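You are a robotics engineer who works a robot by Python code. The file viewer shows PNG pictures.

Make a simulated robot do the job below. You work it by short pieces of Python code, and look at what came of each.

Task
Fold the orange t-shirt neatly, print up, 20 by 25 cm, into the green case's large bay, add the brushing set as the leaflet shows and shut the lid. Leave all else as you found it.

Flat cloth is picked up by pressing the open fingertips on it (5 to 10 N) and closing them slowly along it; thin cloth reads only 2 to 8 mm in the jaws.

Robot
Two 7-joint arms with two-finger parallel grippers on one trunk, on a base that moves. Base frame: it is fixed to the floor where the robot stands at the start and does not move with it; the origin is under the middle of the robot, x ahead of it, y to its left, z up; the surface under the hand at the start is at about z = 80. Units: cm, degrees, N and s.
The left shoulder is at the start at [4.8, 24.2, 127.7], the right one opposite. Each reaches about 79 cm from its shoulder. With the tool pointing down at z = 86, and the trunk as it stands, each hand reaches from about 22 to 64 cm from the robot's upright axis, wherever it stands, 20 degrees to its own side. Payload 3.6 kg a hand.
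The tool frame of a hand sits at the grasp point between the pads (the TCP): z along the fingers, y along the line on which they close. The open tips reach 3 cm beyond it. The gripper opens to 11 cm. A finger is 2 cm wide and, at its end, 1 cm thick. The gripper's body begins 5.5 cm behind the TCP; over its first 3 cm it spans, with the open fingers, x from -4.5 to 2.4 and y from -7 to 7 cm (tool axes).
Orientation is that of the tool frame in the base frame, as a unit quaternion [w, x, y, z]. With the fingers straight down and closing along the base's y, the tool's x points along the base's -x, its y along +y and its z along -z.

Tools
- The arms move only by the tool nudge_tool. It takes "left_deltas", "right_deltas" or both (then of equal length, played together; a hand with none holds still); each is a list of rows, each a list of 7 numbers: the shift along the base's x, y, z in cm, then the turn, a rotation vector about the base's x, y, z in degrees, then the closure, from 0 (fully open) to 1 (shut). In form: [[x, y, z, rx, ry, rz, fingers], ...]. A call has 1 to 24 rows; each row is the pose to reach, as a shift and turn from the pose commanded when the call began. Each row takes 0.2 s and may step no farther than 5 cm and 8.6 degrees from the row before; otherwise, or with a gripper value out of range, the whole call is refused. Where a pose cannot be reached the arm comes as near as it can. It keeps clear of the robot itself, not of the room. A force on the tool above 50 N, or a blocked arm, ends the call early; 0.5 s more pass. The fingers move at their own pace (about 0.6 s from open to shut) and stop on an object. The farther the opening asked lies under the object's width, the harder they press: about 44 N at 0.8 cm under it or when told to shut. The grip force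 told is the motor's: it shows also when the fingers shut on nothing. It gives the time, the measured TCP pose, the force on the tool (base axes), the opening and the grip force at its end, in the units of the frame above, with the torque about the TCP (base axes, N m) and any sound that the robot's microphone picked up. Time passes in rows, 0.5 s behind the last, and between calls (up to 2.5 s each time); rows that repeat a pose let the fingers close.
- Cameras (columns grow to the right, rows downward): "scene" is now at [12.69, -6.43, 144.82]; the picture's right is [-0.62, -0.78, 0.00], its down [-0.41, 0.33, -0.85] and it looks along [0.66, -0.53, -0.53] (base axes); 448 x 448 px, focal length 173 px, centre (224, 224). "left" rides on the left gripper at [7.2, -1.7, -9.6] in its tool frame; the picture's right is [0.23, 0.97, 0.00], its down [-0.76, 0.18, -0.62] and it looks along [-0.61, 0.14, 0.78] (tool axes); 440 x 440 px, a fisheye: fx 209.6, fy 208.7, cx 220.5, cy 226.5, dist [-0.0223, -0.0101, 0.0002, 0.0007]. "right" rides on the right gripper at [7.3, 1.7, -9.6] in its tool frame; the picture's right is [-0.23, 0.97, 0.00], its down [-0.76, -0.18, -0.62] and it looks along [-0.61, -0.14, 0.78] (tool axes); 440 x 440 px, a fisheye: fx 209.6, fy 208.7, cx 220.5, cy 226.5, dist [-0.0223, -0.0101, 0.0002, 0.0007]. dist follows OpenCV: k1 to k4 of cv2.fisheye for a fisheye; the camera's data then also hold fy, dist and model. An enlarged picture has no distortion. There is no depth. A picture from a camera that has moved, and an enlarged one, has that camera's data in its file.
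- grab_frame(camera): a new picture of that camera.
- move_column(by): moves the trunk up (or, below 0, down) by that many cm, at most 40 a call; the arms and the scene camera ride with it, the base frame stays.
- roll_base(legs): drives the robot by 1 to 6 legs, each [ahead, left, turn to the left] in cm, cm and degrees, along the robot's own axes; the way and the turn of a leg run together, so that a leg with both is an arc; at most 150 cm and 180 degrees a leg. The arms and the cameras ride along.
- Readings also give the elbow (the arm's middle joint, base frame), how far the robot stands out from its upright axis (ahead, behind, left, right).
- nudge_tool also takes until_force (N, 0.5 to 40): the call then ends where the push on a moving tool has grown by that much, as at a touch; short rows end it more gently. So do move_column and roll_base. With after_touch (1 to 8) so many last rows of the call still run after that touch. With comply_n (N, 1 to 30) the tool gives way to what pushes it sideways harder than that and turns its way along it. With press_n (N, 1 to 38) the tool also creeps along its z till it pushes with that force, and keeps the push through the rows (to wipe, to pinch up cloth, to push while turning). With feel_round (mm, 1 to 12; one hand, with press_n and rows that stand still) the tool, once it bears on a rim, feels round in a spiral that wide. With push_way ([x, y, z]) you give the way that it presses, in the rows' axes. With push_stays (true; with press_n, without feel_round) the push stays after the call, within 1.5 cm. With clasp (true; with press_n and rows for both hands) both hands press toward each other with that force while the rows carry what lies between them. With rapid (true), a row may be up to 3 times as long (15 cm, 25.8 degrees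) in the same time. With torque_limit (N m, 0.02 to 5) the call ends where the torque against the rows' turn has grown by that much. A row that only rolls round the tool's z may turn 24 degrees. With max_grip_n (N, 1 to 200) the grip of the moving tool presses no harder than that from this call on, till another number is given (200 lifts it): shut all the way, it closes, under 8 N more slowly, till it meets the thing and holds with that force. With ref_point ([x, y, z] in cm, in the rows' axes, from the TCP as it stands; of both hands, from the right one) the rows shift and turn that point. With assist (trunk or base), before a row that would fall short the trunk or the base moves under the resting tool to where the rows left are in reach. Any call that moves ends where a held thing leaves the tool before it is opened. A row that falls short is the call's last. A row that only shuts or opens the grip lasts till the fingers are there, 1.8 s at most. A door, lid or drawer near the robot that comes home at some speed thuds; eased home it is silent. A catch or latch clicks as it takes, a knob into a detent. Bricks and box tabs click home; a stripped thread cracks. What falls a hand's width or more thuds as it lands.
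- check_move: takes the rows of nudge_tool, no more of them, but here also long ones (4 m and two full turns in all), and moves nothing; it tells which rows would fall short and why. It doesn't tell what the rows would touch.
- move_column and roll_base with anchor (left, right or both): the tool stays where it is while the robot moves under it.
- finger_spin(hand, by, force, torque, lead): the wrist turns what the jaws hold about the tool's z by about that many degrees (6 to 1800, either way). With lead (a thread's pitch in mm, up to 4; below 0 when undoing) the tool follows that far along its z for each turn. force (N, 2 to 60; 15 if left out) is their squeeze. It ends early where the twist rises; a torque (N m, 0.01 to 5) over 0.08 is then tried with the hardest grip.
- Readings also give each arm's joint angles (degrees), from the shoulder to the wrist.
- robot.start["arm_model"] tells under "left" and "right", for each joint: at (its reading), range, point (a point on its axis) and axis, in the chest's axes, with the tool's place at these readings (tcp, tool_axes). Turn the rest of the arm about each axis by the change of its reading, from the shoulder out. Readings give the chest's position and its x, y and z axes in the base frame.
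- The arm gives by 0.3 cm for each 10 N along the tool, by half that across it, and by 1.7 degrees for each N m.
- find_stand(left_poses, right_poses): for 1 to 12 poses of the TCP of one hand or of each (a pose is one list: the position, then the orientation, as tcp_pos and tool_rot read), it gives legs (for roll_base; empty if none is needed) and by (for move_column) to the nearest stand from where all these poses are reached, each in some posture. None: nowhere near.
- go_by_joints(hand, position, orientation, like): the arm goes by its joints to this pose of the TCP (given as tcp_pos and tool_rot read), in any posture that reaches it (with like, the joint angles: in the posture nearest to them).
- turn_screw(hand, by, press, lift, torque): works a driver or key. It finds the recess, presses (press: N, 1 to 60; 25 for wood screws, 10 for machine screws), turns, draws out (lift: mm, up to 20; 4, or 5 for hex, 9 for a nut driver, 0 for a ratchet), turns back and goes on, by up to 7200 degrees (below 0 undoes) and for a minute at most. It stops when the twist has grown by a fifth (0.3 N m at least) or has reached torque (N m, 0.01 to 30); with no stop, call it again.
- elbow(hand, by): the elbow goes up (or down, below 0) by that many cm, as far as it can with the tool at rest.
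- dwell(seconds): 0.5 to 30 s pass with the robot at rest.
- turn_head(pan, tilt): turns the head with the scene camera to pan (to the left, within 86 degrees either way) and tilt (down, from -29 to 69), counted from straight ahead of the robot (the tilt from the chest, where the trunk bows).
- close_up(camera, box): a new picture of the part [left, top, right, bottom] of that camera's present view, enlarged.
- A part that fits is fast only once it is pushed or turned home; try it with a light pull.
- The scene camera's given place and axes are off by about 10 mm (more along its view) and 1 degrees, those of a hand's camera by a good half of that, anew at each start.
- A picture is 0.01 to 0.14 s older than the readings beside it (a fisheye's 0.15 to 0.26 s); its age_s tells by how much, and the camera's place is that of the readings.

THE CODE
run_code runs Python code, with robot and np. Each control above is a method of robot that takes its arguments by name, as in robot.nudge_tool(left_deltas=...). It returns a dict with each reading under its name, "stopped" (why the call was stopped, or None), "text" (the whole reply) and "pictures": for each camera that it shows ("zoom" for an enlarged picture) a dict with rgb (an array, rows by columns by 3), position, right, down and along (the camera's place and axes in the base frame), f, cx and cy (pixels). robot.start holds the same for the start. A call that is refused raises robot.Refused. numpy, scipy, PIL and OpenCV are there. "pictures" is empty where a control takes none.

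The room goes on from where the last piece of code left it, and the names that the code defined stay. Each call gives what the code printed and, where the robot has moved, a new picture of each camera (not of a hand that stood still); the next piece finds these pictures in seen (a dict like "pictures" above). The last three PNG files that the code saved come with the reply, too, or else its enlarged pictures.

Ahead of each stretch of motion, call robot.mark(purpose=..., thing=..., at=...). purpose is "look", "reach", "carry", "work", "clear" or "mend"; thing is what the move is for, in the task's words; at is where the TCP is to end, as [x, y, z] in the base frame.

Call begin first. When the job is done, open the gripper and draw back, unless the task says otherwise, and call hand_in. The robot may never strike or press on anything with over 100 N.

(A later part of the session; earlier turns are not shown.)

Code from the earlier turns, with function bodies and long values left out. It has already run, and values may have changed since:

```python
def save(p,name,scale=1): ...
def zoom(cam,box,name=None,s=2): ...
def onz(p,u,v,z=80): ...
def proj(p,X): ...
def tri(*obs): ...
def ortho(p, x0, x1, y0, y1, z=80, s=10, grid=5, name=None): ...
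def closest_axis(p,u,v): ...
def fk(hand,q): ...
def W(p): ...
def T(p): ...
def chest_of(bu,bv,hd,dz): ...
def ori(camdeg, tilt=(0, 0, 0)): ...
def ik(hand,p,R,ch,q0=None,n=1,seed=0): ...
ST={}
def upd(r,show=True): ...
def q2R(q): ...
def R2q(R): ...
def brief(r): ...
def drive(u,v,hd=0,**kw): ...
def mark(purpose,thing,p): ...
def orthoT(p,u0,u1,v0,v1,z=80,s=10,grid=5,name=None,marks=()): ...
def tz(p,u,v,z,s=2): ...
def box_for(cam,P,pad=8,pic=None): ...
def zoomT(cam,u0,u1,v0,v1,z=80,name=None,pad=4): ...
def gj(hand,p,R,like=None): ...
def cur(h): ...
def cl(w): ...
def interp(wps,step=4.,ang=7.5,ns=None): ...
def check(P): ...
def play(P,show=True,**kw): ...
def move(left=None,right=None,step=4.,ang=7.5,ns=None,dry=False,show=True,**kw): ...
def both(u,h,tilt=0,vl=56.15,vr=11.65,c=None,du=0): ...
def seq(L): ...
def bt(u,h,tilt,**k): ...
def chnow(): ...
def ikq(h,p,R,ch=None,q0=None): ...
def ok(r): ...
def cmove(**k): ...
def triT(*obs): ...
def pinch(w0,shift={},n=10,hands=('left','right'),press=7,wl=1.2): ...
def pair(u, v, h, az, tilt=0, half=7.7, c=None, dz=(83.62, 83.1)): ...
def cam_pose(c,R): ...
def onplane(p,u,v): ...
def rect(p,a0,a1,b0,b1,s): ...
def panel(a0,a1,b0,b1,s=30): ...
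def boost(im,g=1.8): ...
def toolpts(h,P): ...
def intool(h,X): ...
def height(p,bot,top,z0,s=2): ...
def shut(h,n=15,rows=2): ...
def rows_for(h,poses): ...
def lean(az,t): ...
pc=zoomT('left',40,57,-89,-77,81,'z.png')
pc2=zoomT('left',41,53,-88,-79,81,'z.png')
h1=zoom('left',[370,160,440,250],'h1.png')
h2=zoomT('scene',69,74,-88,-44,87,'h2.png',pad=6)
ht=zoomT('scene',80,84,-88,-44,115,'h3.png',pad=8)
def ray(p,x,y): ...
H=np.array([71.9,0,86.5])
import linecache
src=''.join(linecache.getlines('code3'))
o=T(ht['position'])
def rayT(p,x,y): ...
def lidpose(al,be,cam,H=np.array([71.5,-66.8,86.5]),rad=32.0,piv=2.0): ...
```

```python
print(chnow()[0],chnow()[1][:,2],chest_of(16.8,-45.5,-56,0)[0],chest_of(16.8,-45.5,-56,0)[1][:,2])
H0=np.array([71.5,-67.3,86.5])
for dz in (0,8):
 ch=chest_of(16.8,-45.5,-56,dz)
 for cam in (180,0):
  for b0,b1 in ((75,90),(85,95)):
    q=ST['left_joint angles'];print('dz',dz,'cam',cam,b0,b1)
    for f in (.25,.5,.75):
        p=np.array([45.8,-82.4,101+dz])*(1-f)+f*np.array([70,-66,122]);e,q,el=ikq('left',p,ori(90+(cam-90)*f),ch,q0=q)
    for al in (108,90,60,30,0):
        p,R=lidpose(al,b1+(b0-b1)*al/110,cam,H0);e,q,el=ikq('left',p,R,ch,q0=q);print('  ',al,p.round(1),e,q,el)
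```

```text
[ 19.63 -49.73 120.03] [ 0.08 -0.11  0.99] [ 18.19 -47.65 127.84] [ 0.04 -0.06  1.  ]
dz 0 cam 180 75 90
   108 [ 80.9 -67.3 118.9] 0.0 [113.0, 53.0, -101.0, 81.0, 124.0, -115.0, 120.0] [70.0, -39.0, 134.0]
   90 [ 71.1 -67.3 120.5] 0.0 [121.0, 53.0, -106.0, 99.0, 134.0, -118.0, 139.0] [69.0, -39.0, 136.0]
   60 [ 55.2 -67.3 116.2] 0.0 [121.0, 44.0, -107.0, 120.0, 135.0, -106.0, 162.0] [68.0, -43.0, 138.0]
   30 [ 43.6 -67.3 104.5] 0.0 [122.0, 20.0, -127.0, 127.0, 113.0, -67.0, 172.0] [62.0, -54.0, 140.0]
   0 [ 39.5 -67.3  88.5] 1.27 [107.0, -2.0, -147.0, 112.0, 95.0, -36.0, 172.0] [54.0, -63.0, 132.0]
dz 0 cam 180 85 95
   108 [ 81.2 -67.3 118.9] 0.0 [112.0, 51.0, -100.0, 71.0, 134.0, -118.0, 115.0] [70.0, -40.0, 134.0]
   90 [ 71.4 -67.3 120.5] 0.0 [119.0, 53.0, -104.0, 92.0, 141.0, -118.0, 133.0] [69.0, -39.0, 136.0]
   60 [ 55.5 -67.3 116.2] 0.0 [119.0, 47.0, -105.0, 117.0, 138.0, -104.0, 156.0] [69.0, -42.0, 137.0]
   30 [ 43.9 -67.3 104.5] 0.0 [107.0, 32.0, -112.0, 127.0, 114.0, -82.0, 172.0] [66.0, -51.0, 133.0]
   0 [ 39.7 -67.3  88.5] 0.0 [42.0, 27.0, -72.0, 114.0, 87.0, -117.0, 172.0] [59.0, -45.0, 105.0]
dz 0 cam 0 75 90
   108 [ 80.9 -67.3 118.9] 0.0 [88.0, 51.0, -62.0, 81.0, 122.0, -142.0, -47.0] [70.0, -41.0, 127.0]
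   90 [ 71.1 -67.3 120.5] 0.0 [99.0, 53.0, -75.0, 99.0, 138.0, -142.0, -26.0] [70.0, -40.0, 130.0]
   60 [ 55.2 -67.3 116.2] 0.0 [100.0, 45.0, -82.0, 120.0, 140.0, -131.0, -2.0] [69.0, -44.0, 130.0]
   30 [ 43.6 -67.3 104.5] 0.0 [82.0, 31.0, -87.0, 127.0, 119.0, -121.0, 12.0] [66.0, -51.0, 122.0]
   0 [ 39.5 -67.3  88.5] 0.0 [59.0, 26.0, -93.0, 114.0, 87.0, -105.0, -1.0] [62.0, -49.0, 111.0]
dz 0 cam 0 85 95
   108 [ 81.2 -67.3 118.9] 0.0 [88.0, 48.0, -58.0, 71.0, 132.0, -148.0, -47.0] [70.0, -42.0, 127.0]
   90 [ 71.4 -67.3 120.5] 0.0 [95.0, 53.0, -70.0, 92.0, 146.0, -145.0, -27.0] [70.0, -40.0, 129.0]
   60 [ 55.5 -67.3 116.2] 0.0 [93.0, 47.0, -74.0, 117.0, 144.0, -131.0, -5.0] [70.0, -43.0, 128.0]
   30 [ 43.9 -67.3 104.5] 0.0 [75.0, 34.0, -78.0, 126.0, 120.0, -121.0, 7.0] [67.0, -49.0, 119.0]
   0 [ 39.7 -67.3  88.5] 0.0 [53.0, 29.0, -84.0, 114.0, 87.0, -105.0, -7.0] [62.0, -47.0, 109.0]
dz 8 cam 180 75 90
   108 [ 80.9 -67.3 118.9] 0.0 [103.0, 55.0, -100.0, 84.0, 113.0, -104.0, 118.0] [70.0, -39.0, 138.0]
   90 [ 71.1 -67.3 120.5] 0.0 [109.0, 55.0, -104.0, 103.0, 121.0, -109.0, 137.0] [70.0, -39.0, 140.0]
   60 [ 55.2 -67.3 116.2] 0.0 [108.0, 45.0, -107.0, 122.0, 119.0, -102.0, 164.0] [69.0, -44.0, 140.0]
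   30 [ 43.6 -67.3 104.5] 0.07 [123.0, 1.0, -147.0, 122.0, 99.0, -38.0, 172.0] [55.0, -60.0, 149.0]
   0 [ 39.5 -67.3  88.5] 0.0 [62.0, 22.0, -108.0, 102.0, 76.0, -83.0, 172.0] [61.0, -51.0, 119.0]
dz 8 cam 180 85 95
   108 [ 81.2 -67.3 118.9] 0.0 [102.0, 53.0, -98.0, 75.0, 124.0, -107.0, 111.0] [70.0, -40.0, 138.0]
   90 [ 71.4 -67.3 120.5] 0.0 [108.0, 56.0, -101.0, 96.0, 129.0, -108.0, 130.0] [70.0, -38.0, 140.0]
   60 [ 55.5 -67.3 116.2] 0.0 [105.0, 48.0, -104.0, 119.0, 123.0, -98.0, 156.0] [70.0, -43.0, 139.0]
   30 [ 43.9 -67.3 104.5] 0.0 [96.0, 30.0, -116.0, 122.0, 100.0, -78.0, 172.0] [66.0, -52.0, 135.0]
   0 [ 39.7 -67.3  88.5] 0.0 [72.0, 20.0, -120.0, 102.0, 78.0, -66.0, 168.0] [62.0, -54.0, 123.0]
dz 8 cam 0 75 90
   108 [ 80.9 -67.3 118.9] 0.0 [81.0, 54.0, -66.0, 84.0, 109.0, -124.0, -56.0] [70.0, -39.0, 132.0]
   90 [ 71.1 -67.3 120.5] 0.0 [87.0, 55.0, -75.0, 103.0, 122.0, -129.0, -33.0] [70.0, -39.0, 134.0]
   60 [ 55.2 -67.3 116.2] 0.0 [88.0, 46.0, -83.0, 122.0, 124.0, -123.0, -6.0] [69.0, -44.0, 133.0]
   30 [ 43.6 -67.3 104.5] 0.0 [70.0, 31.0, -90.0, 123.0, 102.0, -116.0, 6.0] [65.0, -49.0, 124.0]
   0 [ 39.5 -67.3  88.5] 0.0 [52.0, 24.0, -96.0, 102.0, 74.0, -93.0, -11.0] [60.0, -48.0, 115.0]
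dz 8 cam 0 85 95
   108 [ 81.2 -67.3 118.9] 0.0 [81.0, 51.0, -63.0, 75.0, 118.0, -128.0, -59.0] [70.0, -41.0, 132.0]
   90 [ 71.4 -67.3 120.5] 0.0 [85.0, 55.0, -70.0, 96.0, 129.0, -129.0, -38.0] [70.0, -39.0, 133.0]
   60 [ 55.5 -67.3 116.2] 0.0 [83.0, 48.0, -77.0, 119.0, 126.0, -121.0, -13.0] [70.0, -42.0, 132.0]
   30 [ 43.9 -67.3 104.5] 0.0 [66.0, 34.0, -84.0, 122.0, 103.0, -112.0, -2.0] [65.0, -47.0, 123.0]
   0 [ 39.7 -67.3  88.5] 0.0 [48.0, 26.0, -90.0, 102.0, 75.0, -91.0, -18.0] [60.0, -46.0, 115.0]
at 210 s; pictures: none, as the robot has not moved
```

```python
Rl=ori(0,(0,-12,0));print(Rl[:,2])
phov=np.array([79.3,-67.5,123.5])
mark('reach','lid tab',phov)
r=upd(robot.move_column(by=8))
p,R=cur('left')
r=cmove(left=[((55,-76,112),ori(55,(0,-4,0)),cl(6.5)),((68,-70,121.5),ori(20,(0,-9,0)),cl(8.5)),(phov,Rl,cl(9.6))],step=4.5,ang=8)
pa=zoomT('left',78,85,-73,-62,117,'z.png',pad=12)
pb=zoomT('scene',78,85,-74,-61,118,'zs.png',pad=14)
```

```text
[ 0.21  0.   -0.98]
t 211.5 stopped: None
  left T [45.79, -82.52, 100.83] z [0.01, -0.18, -0.98] x [0.01, 0.98, -0.18] F [0.6, 0.6, 0.4] w 4.43 g 0.0 q [86.0, 20.0, -95.0, 97.0, 101.0, -91.0, 72.0] el [63.0, -56.0, 123.0]
  right T [24.58, -92.59, 104.9] z [-0.0, 0.0, -1.0] x [-0.55, 0.84, 0.0] F [0.0, -0.4, 0.1] w 6.37 g 0.1 q [102.0, 45.0, -106.0, 111.0, 119.0, -93.0, 94.0] el [-4.0, -94.0, 130.0]
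  base [ 16.8 -45.6] -56.0 chest z 127.95
CHECK 13 rows: every row is in reach
t 214.6 stopped: None
  left T [79.29, -67.33, 123.61] z [0.21, 0.0, -0.98] x [0.98, -0.0, 0.21] F [-0.4, 0.5, 0.1] w 9.63 g 0.2 q [101.0, 52.0, -74.0, 81.0, 135.0, -144.0, -42.0] el [70.0, -41.0, 131.0]
  right T [24.55, -92.55, 105.0] z [-0.0, 0.0, -1.0] x [-0.55, 0.84, 0.0] F [0.1, -0.4, 0.1] w 6.37 g 0.1 q [101.0, 45.0, -106.0, 111.0, 118.0, -93.0, 94.0] el [-4.0, -94.0, 130.0]
  > left joints allow a turn about the tool's z of: [140.0, -240.0]
  base [ 16.8 -45.5] -56.0 chest z 128.06
at 215 s; pictures: scene, right, left, z.png, zs.png
```

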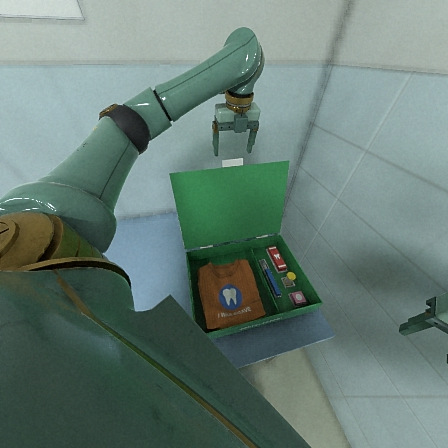

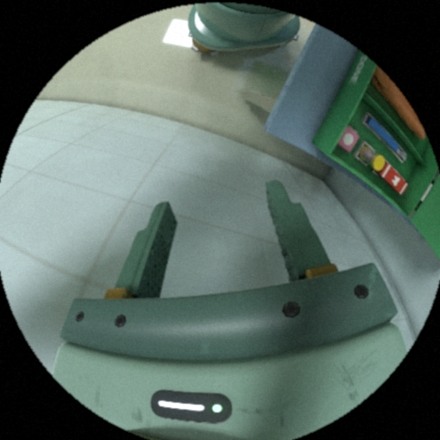

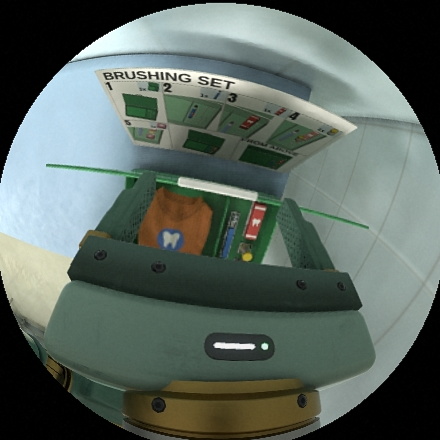

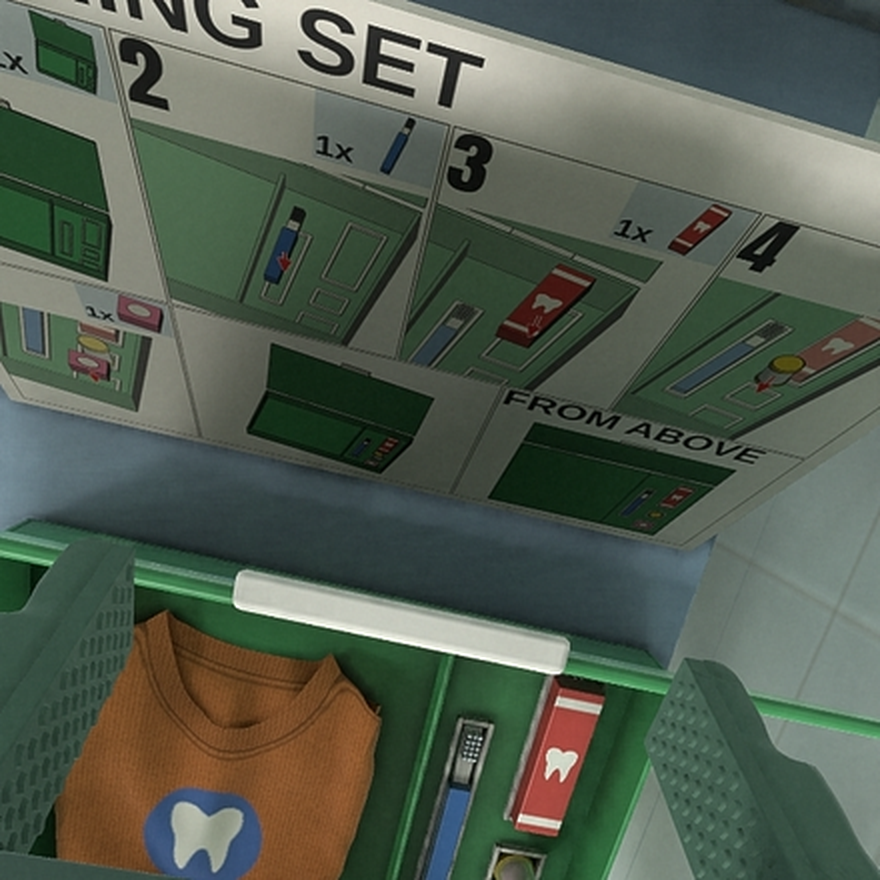

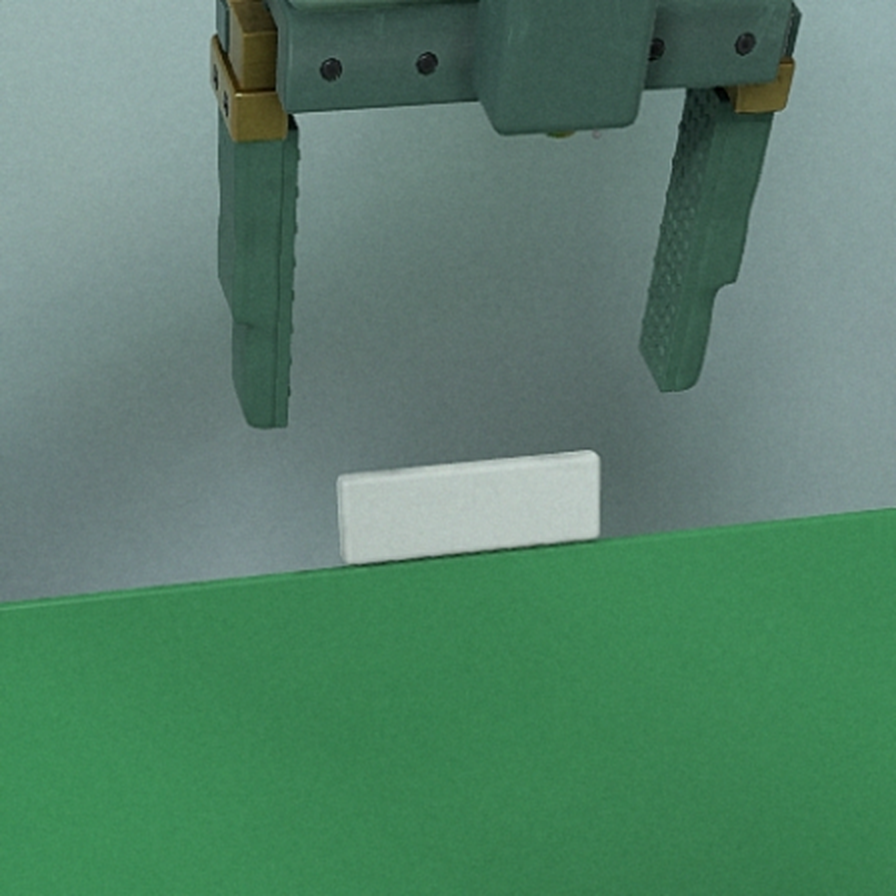

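```python
a=zoom('left',[270,95,360,165],'a.png')
b=zoom('left',[225,125,305,180],'b.png')
c=zoomT('scene',40,72,-89,-46,83,'c.png',pad=3)
```

```text
at 215 s; pictures: a.png, b.png, c.png
```

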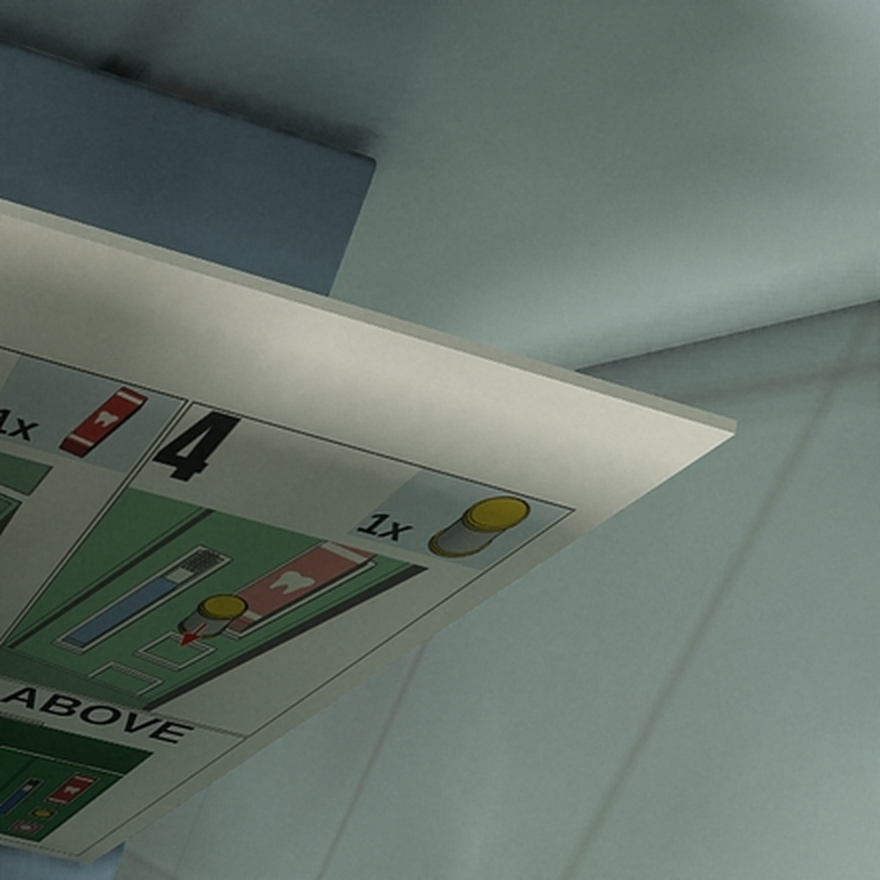

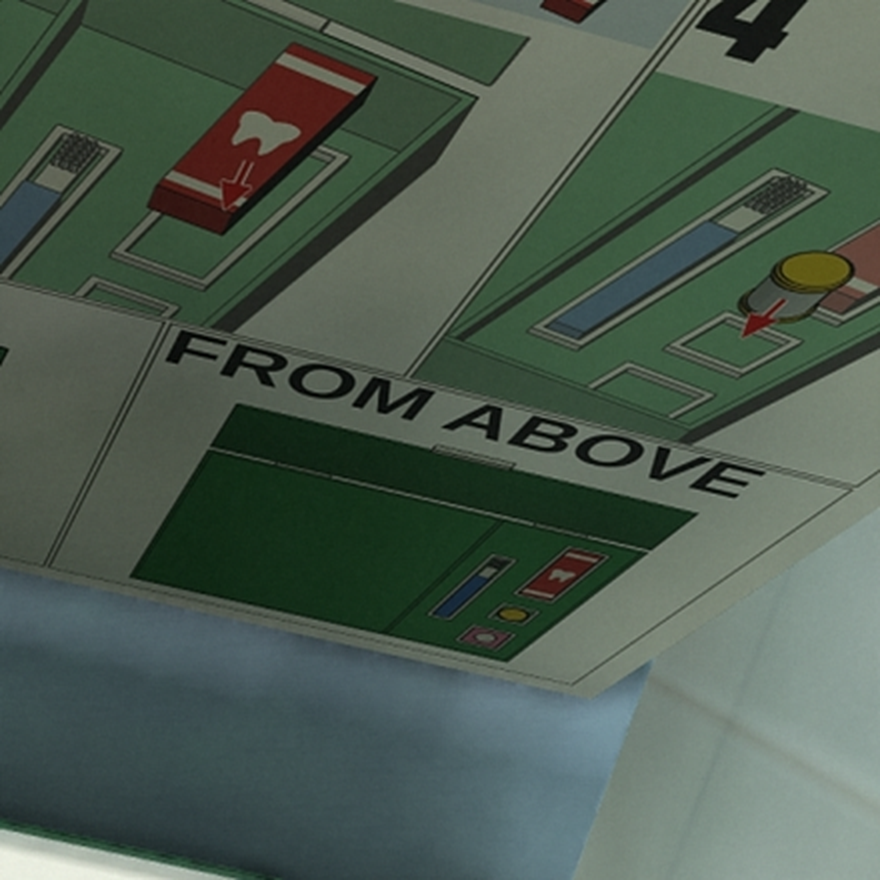

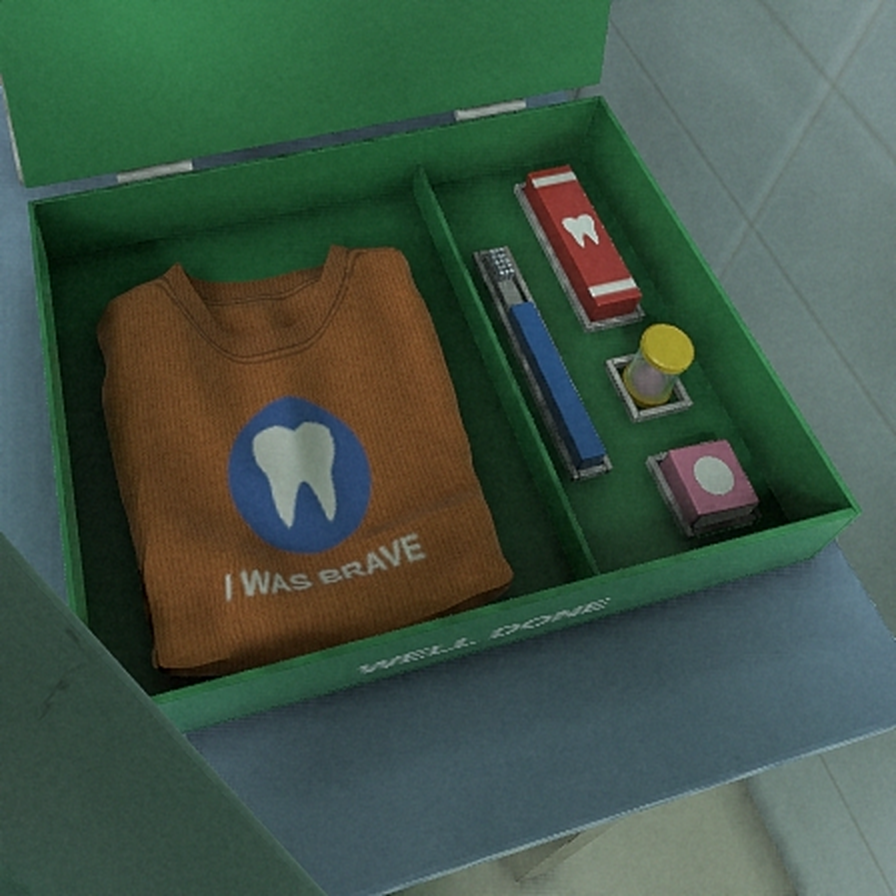

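```python
print(T(pa['position']),T(pb['position']))
print('tab L',triT((pa,236,590),(pb,340,477)),'tab R',triT((pa,568,656),(pb,596,452)))
p,R=cur('left')
# fingertip inner corners (near side, -x) seen by the scene camera, against where they should be
for sy,px in ((-1,(288,426)),(1,(664,391))):
    X=p+R@np.array([-1,sy*4.8,3.0]);print(X,proj(pb,W(X))*2,px)
d=rayT(pa,402,623);o=T(pa['position']);print('dir',d,np.degrees(np.arctan2(-d[0],-d[2])))
for z in (118,117.5,86.5): print(z,tz(pa,236,590,z),tz(pa,568,656,z))
print([tz(pa,*x,86.5) for x in [(130,570),(640,680)]])
orthoT(c,38,74,-90,-44,83,s=20,grid=5,name='o.png');
```

```text
[ 84.52 -65.58 134.43] [ 28.39 -51.67 142.83]
tab L (array([ 79.93, -64.05, 118.34]), [0.04, 0.04]) tab R (array([ 79.92, -70.78, 118.2 ]), [0.16, 0.16])
[ 78.94 -62.52 120.47] [[286.34 416.56]] (288, 426)
[ 78.93 -72.12 120.47] [[660.62 376.77]] (664, 391)
dir [-0.27 -0.1  -0.96] 15.776288059031918
118 [ 79.85 -63.97 118.  ] [ 79.91 -70.67 118.  ]
117.5 [ 79.7  -63.92 117.5 ] [ 79.77 -70.83 117.5 ]
86.5 [ 70.89 -60.88  86.5 ] [ 71.07 -80.43  86.5 ]
[array([ 70.78, -55.07,  86.5 ]), array([ 70.53, -85.17,  86.5 ])]
at 215 s; pictures: o.png
```

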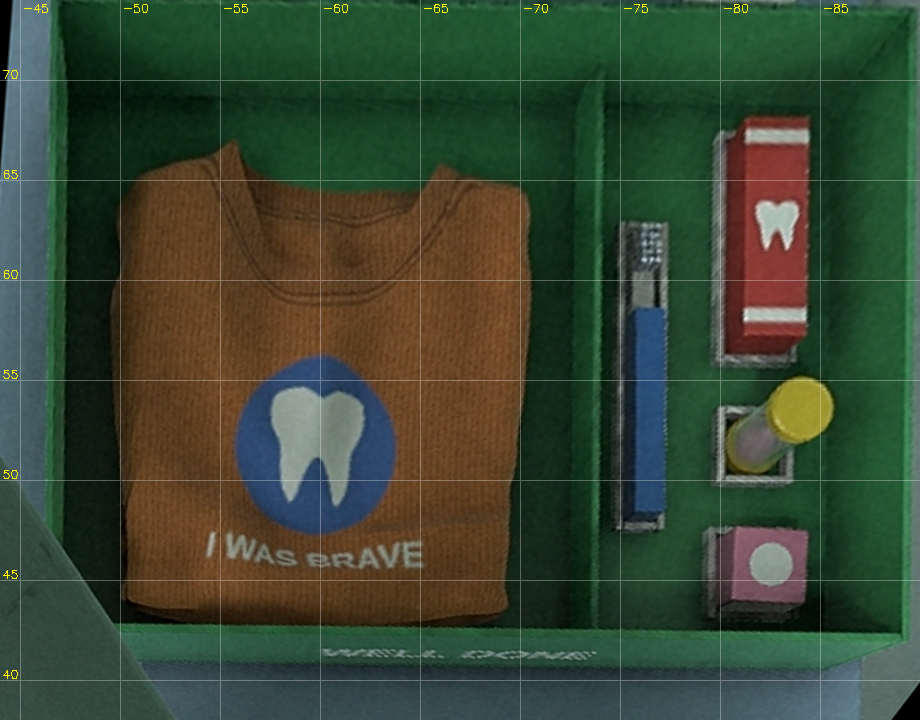

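```python
Hh=np.array([71.65,-67.36,86.4])
piv0=np.array([79.78,-67.36,117.6])
rad=np.hypot(*(piv0-Hh)[[0,2]]);al0=np.degrees(np.arctan2(piv0[2]-Hh[2],-(piv0[0]-Hh[0])));print(rad,al0)
def arc(al,r_=None):
    a=np.radians(al);return Hh+(r_ or rad)*np.array([-np.cos(a),0,np.sin(a)])-2*Rl[:,2]
ok_=move(left=[(arc(al0),Rl,None)]+[(arc(a),Rl,None) for a in np.linspace(al0,0,16)[1:]],dry=True,step=5)
if ok(ok_):
    mark('reach','lid tab',arc(al0))
    r=move(left=[(arc(al0),Rl,cl(8.6))],step=1.5)
    pa2=zoomT('left',78,85,-73,-62,117,'z.png',pad=12)
    pb2=zoomT('scene',78,85,-74,-61,118,'zs.png',pad=14)
```

```text
32.2418501330181 104.60517405727045
CHECK 16 rows: every row is in reach
t 215.6 stopped: None
  left T [79.35, -67.43, 119.83] z [0.21, -0.0, -0.98] x [0.98, 0.01, 0.21] F [-0.4, 1.4, 6.3] w 8.72 g 0.1 q [95.0, 53.0, -71.0, 84.0, 128.0, -138.0, -45.0] el [71.0, -40.0, 129.0]
  right T [24.51, -92.57, 105.03] z [0.0, 0.0, -1.0] x [-0.55, 0.84, 0.0] F [0.0, -0.6, 0.0] w 6.37 g 0.1 q [101.0, 45.0, -106.0, 111.0, 118.0, -93.0, 94.0] el [-4.0, -94.0, 130.0]
  > left joints allow a turn about the tool's z of: [140.0, -240.0]
  base [ 16.8 -45.6] -56.0 chest z 128.07
at 216 s; pictures: scene, left, z.png, zs.png
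```

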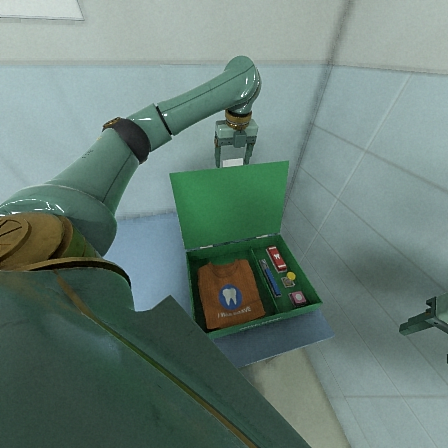

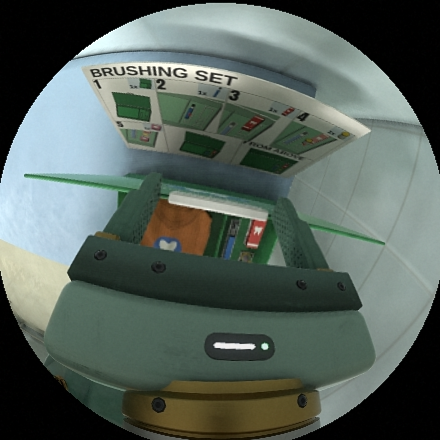

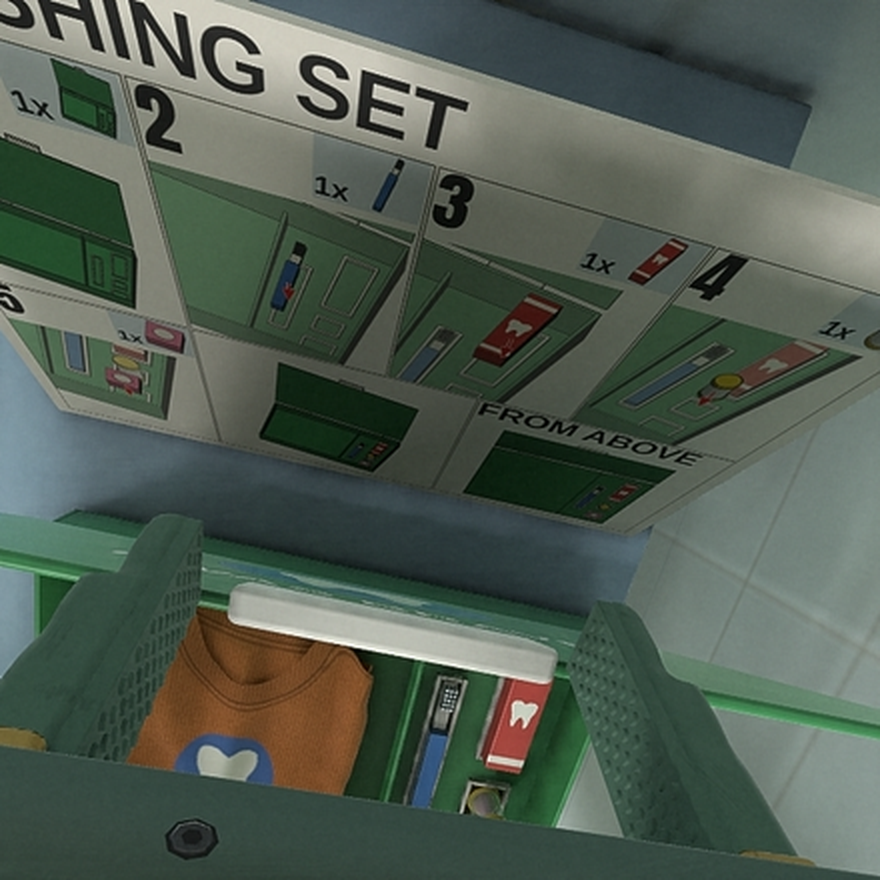

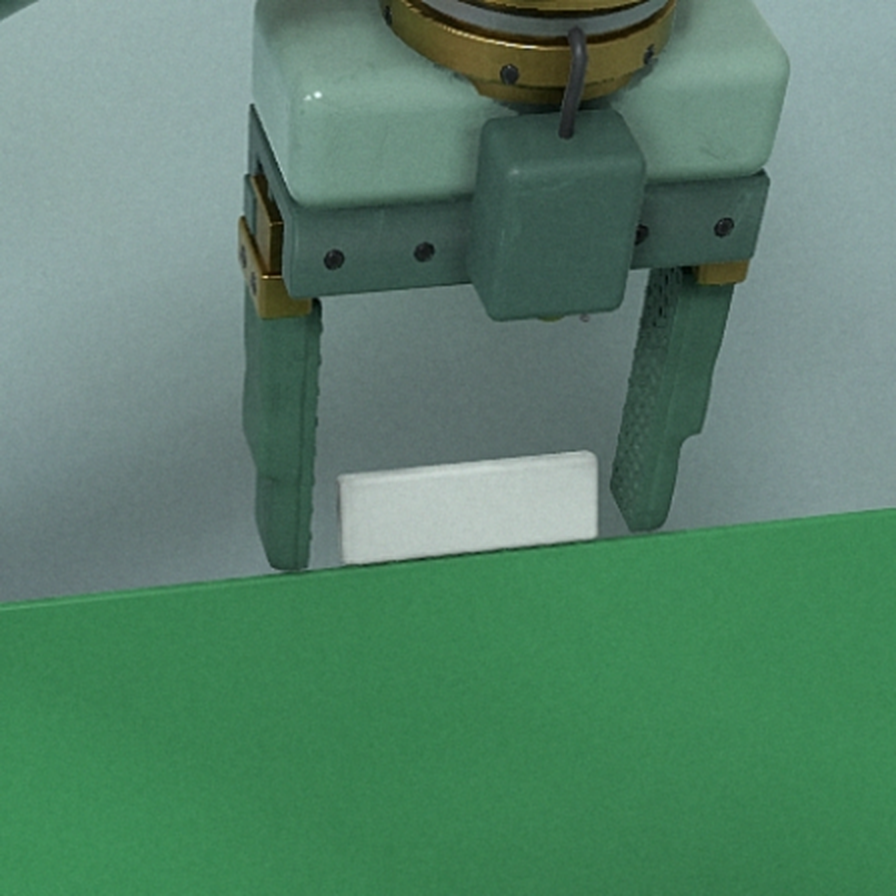

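```python
r=move(left=[((79.5,-67.42,120.4),Rl,cl(7.9))],ns=[1])
r=shut('left',10)
pa2=zoomT('left',78,85,-73,-62,117,'z.png',pad=12)
pb2=zoomT('scene',78,85,-74,-61,118,'zs.png',pad=14)
```

```text
t 216.3 stopped: None
  left T [79.51, -67.38, 120.19] z [0.21, -0.0, -0.98] x [0.98, -0.0, 0.21] F [-0.4, 0.5, 0.2] w 8.13 g 0.1 q [95.0, 53.0, -71.0, 83.0, 128.0, -139.0, -46.0] el [71.0, -40.0, 129.0]
  right T [24.53, -92.55, 105.03] z [0.0, 0.0, -1.0] x [-0.55, 0.84, 0.0] F [0.0, -0.6, 0.1] w 6.37 g 0.0 q [101.0, 45.0, -106.0, 111.0, 118.0, -93.0, 94.0] el [-4.0, -94.0, 130.0]
  > left joints allow a turn about the tool's z of: [140.0, -240.0]
  base [ 16.8 -45.5] -56.0 chest z 128.06
t 217.9 stopped: None
  left T [79.48, -67.44, 120.21] z [0.21, -0.0, -0.98] x [0.98, -0.0, 0.21] F [0.3, 1.5, 1.7] w 6.97 g 11.9 q [95.0, 53.0, -71.0, 83.0, 128.0, -139.0, -46.0] el [71.0, -40.0, 129.0]
  right T [24.54, -92.54, 105.03] z [0.0, 0.0, -1.0] x [-0.55, 0.84, 0.0] F [0.1, -0.6, 0.1] w 6.37 g 0.0 q [101.0, 45.0, -106.0, 111.0, 118.0, -93.0, 94.0] el [-4.0, -94.0, 130.0]
  > left_mean force: [0.15, 0.84, 1.28]
  > right_mean force: [0.13, -0.64, 0.1]
  > left joints allow a turn about the tool's z of: [140.0, -240.0]
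  base [ 16.8 -45.5] -56.0 chest z 128.06
at 218 s; pictures: scene, left, z.png, zs.png
```

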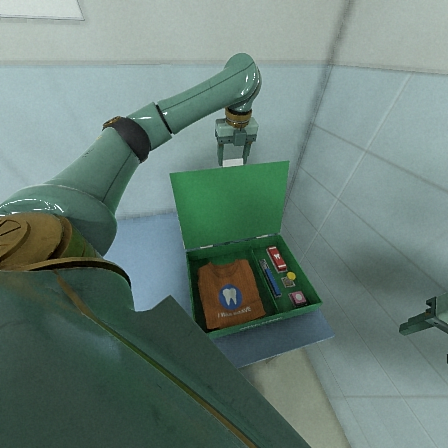

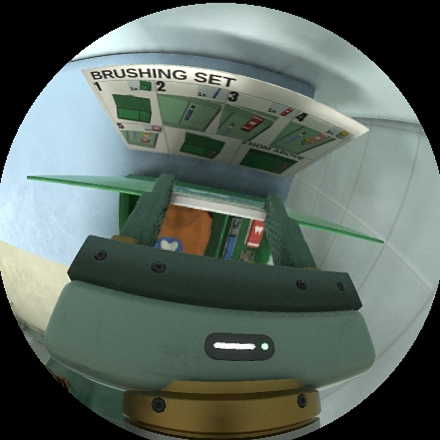

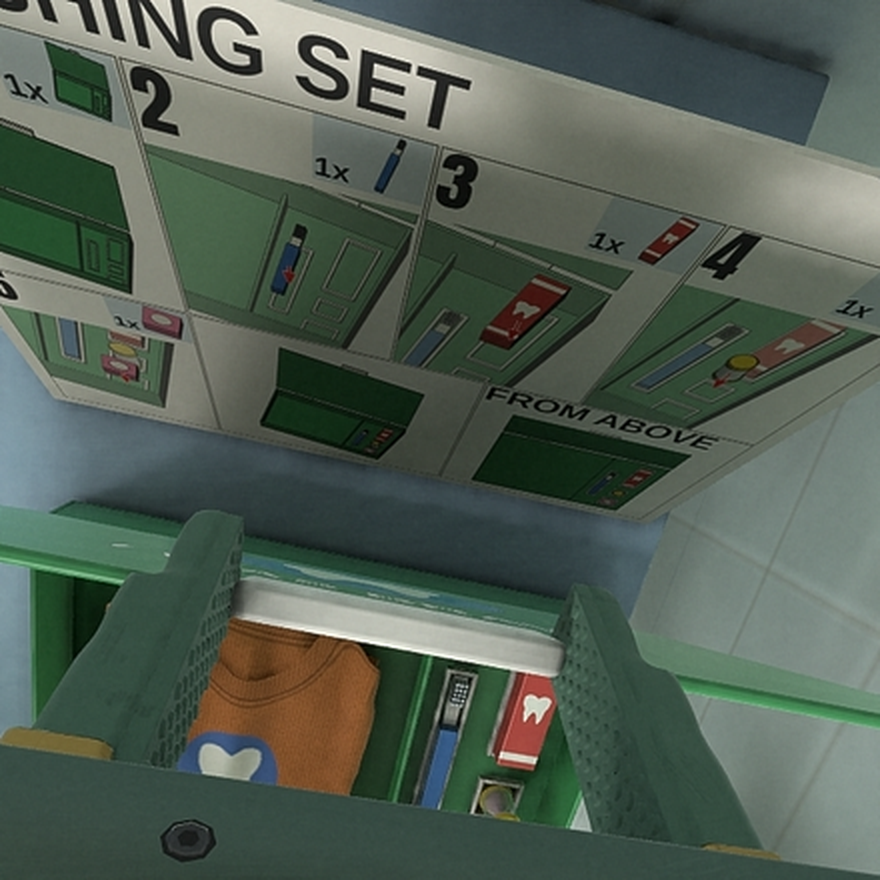

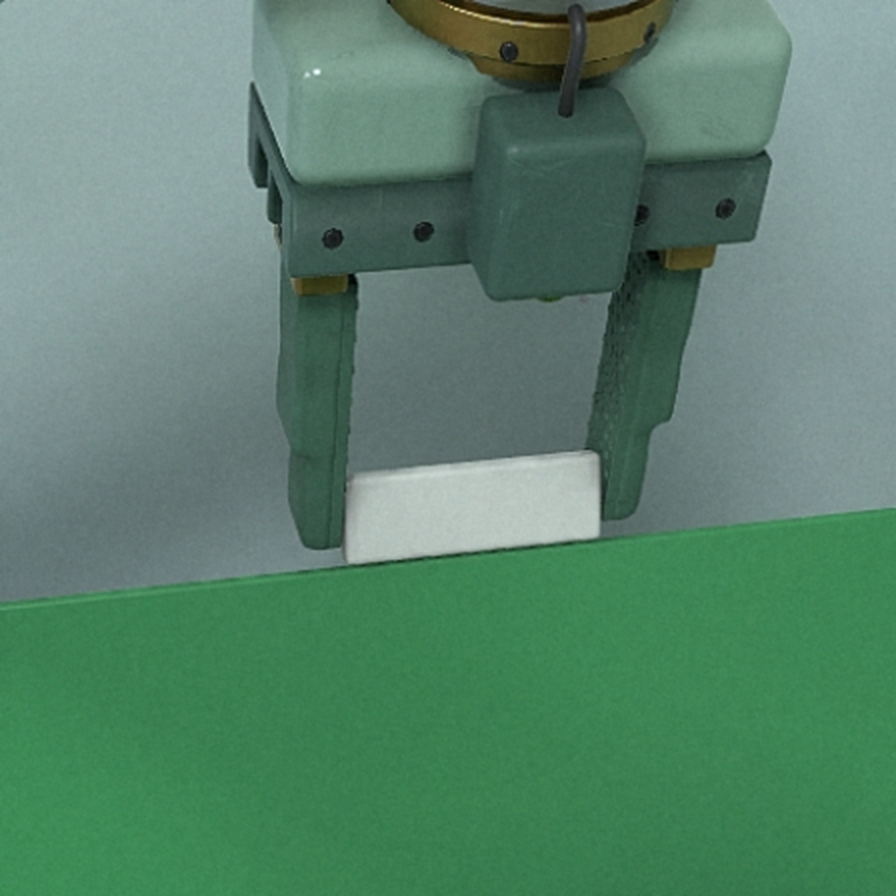

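```python
p,R=cur('left');o=T(pa2['position']);ol=R.T@(o-p)+0.4*np.array([.61,-.14,-.78])
def onpad(px,y):
    dl=R.T@rayT(pa2,*px);t=(y-ol[1])/dl[1];return (ol+t*dl).round(2)
def onzt(px,z):
    dl=R.T@rayT(pa2,*px);t=(z-ol[2])/dl[2];return (ol+t*dl).round(2)
print('finger tip corners',onzt((243,517),3),onzt((570,587),3))
for z in (1.0,1.3,1.6): print(z,'tab top',onzt((231,606),z),onzt((563,665),z))
print('tab base',onzt((243,582),3.5),onzt((558,640),3.5))
```

```text
finger tip corners [ 1.25 -3.56  3.  ] [1.24 3.17 3.  ]
1.0 tab top [ 0.5  -3.34  1.  ] [0.62 2.89 1.  ]
1.3 tab top [ 0.3  -3.39  1.3 ] [0.43 3.02 1.3 ]
1.6 tab top [ 0.1  -3.43  1.6 ] [0.23 3.15 1.6 ]
tab base [-0.49 -3.49  3.5 ] [-0.36  3.61  3.5 ]
at 218 s; pictures: none, as the robot has not moved
```

```python
p,R=cur('left');pv=p+1.9*Rl[:,2]
Hs=np.array([71.65,p[1],86.9]);r0=np.hypot(*(pv-Hs)[[0,2]]);a0=np.degrees(np.arctan2(pv[2]-Hs[2],-(pv[0]-Hs[0])));print(r0,a0)
def arc(al,dr=0):
    f=1-al/a0;a=np.radians(al)
    return Hs+np.array([0,0,-.3*f])+(r0+(32.3-r0)*f+dr)*np.array([-np.cos(a),0,np.sin(a)])-1.9*Rl[:,2]
als=[102.5,99,94.5,89,83,77,71,65,59.5,54.5,50.5,48]
mark('work','lid',arc(0))
r=move(left=[(arc(a),Rl,None) for a in als],ns=[1]*len(als))
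q_=arc(48)
pa3=zoomT('left',q_[0]-3,q_[0]+4,-73,-62,q_[2]-2,'z.png',pad=12)
pb3=zoomT('scene',q_[0]-4,q_[0]+5,-73,-62,q_[2]-2,'zs.png',pad=14)
```

```text
32.509022095539805 104.65415406688554
t 220.7 stopped: None
  left T [49.51, -67.37, 112.69] z [0.21, -0.01, -0.98] x [0.98, -0.0, 0.21] F [-1.5, 1.9, 1.0] w 6.99 g 7.9 q [101.0, 37.0, -90.0, 127.0, 133.0, -124.0, 9.0] el [68.0, -49.0, 131.0]
  right T [24.52, -92.5, 105.03] z [0.0, 0.0, -1.0] x [-0.55, 0.84, 0.0] F [0.2, -0.7, 0.0] w 6.37 g 0.1 q [101.0, 45.0, -106.0, 111.0, 118.0, -93.0, 94.0] el [-4.0, -94.0, 130.0]
  > left joints allow a turn about the tool's z of: [210.0, -210.0]
  base [ 16.8 -45.5] -56.0 chest z 128.11
at 221 s; pictures: scene, left, z.png, zs.png
```

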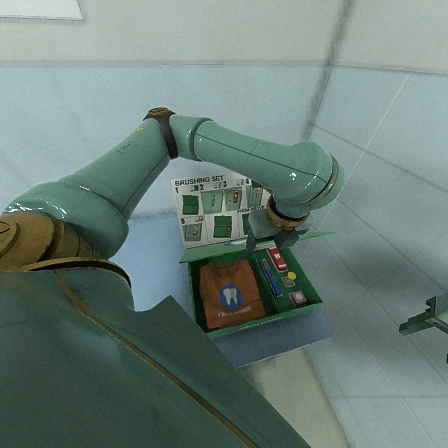

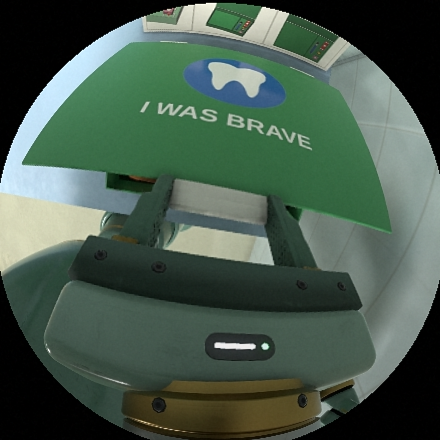

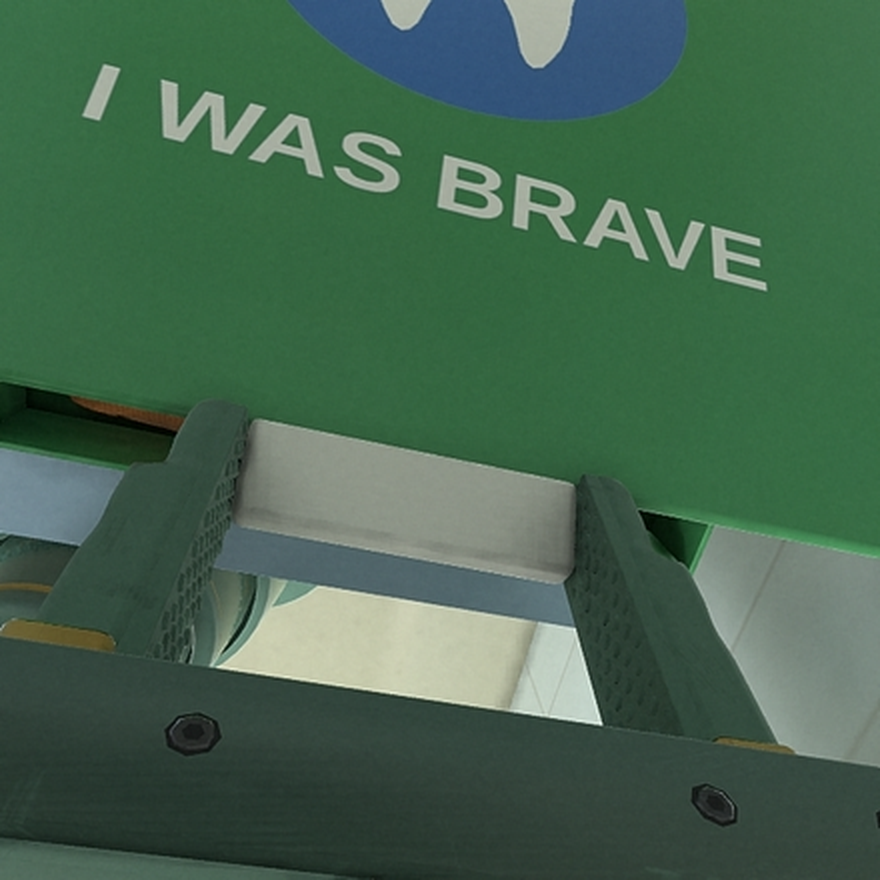

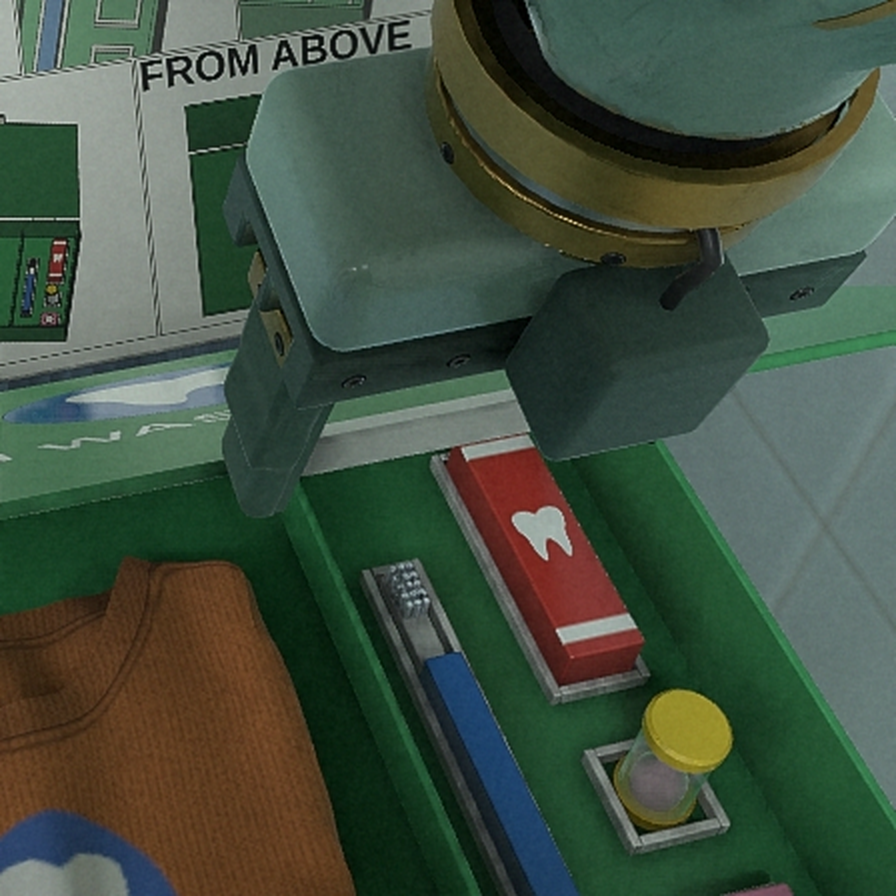

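```python
als=[45.5,41.5,36.5,31,25.5,20,15,11,7.8,5.5,4]
r=move(left=[(arc(a,.1),Rl,None) for a in als],ns=[1]*len(als))
q_=arc(4)
pa3=zoomT('left',q_[0]-3,q_[0]+4,-73,-62,q_[2]-2,'z.png',pad=12)
pb3=zoomT('scene',36,74,-90,-45,87,'zs.png',pad=4)
```

```text
t 223.3 stopped: None
  left T [39.03, -67.51, 90.52] z [0.21, 0.0, -0.98] x [0.98, -0.0, 0.21] F [1.8, 0.9, -1.8] w 6.99 g 9.3 q [69.0, 18.0, -103.0, 116.0, 93.0, -116.0, 17.0] el [61.0, -55.0, 114.0]
  right T [24.58, -92.56, 104.99] z [-0.0, 0.0, -1.0] x [-0.55, 0.84, 0.0] F [0.1, -0.7, 0.0] w 6.37 g 0.0 q [102.0, 45.0, -106.0, 111.0, 119.0, -93.0, 94.0] el [-4.0, -94.0, 130.0]
  > left joints allow a turn about the tool's z of: [190.0, -150.0]
  > heard: click
  base [ 16.8 -45.5] -56.0 chest z 127.99
at 223 s; pictures: scene, left, z.png, zs.png
```

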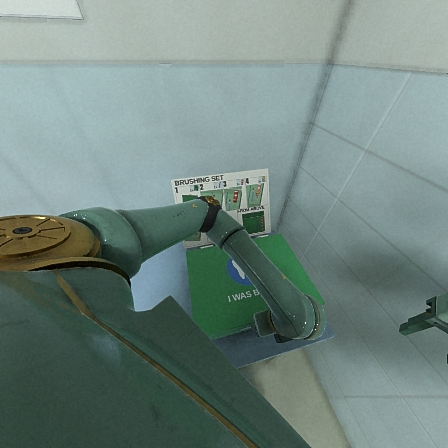

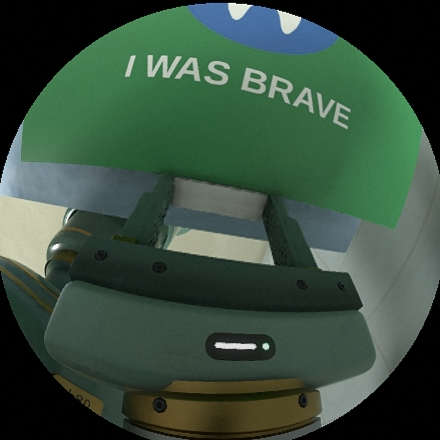

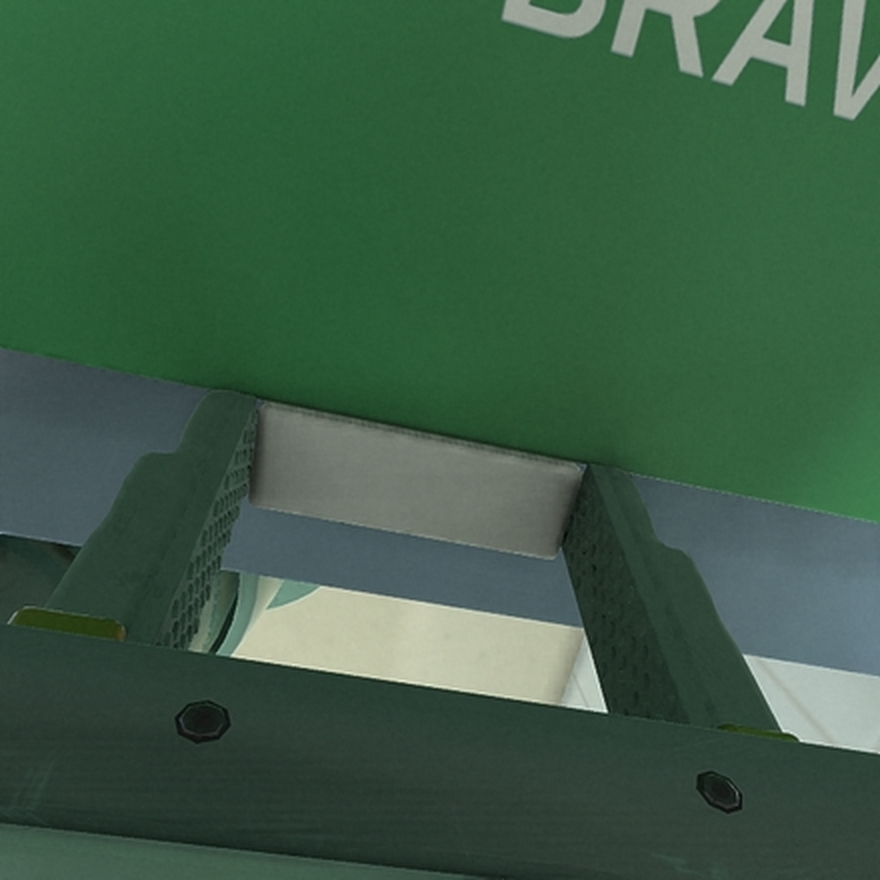

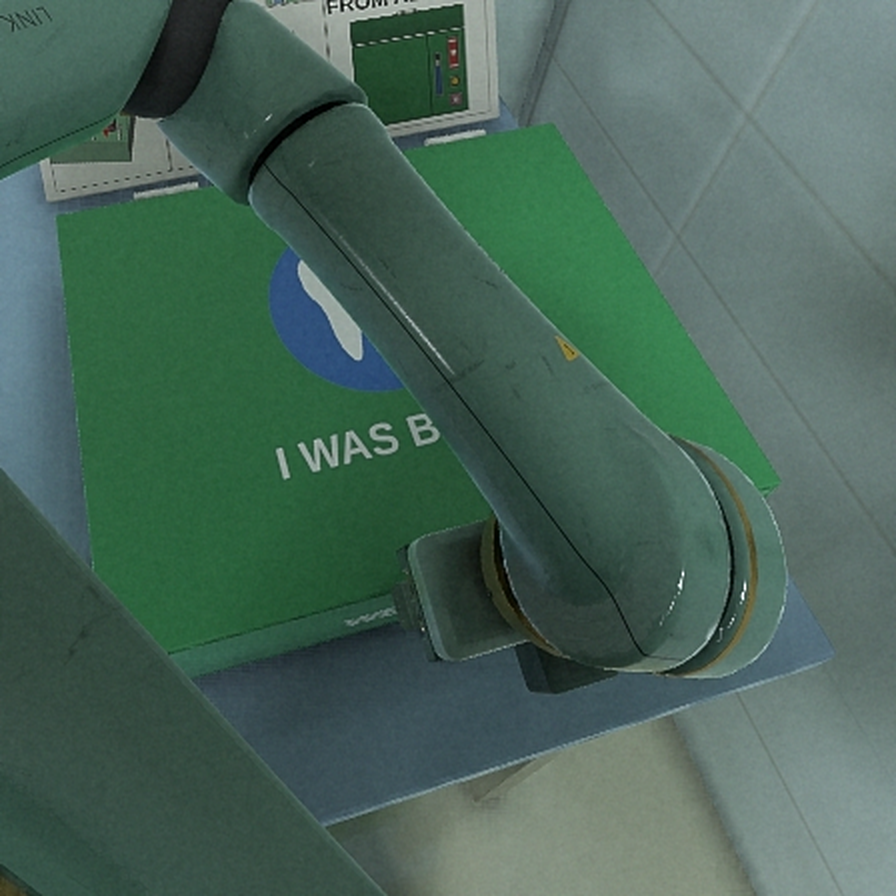

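```python
g1=zoomT('right',38,44,-90,-62,86,'g1.png',pad=8)
g2=zoomT('scene',39,43,-62,-48,86,'g2.png',pad=3)
g3=zoomT('scene',39,46,-90,-84,86,'g3.png',pad=8)
```

```text
at 223 s; pictures: g1.png, g2.png, g3.png
```

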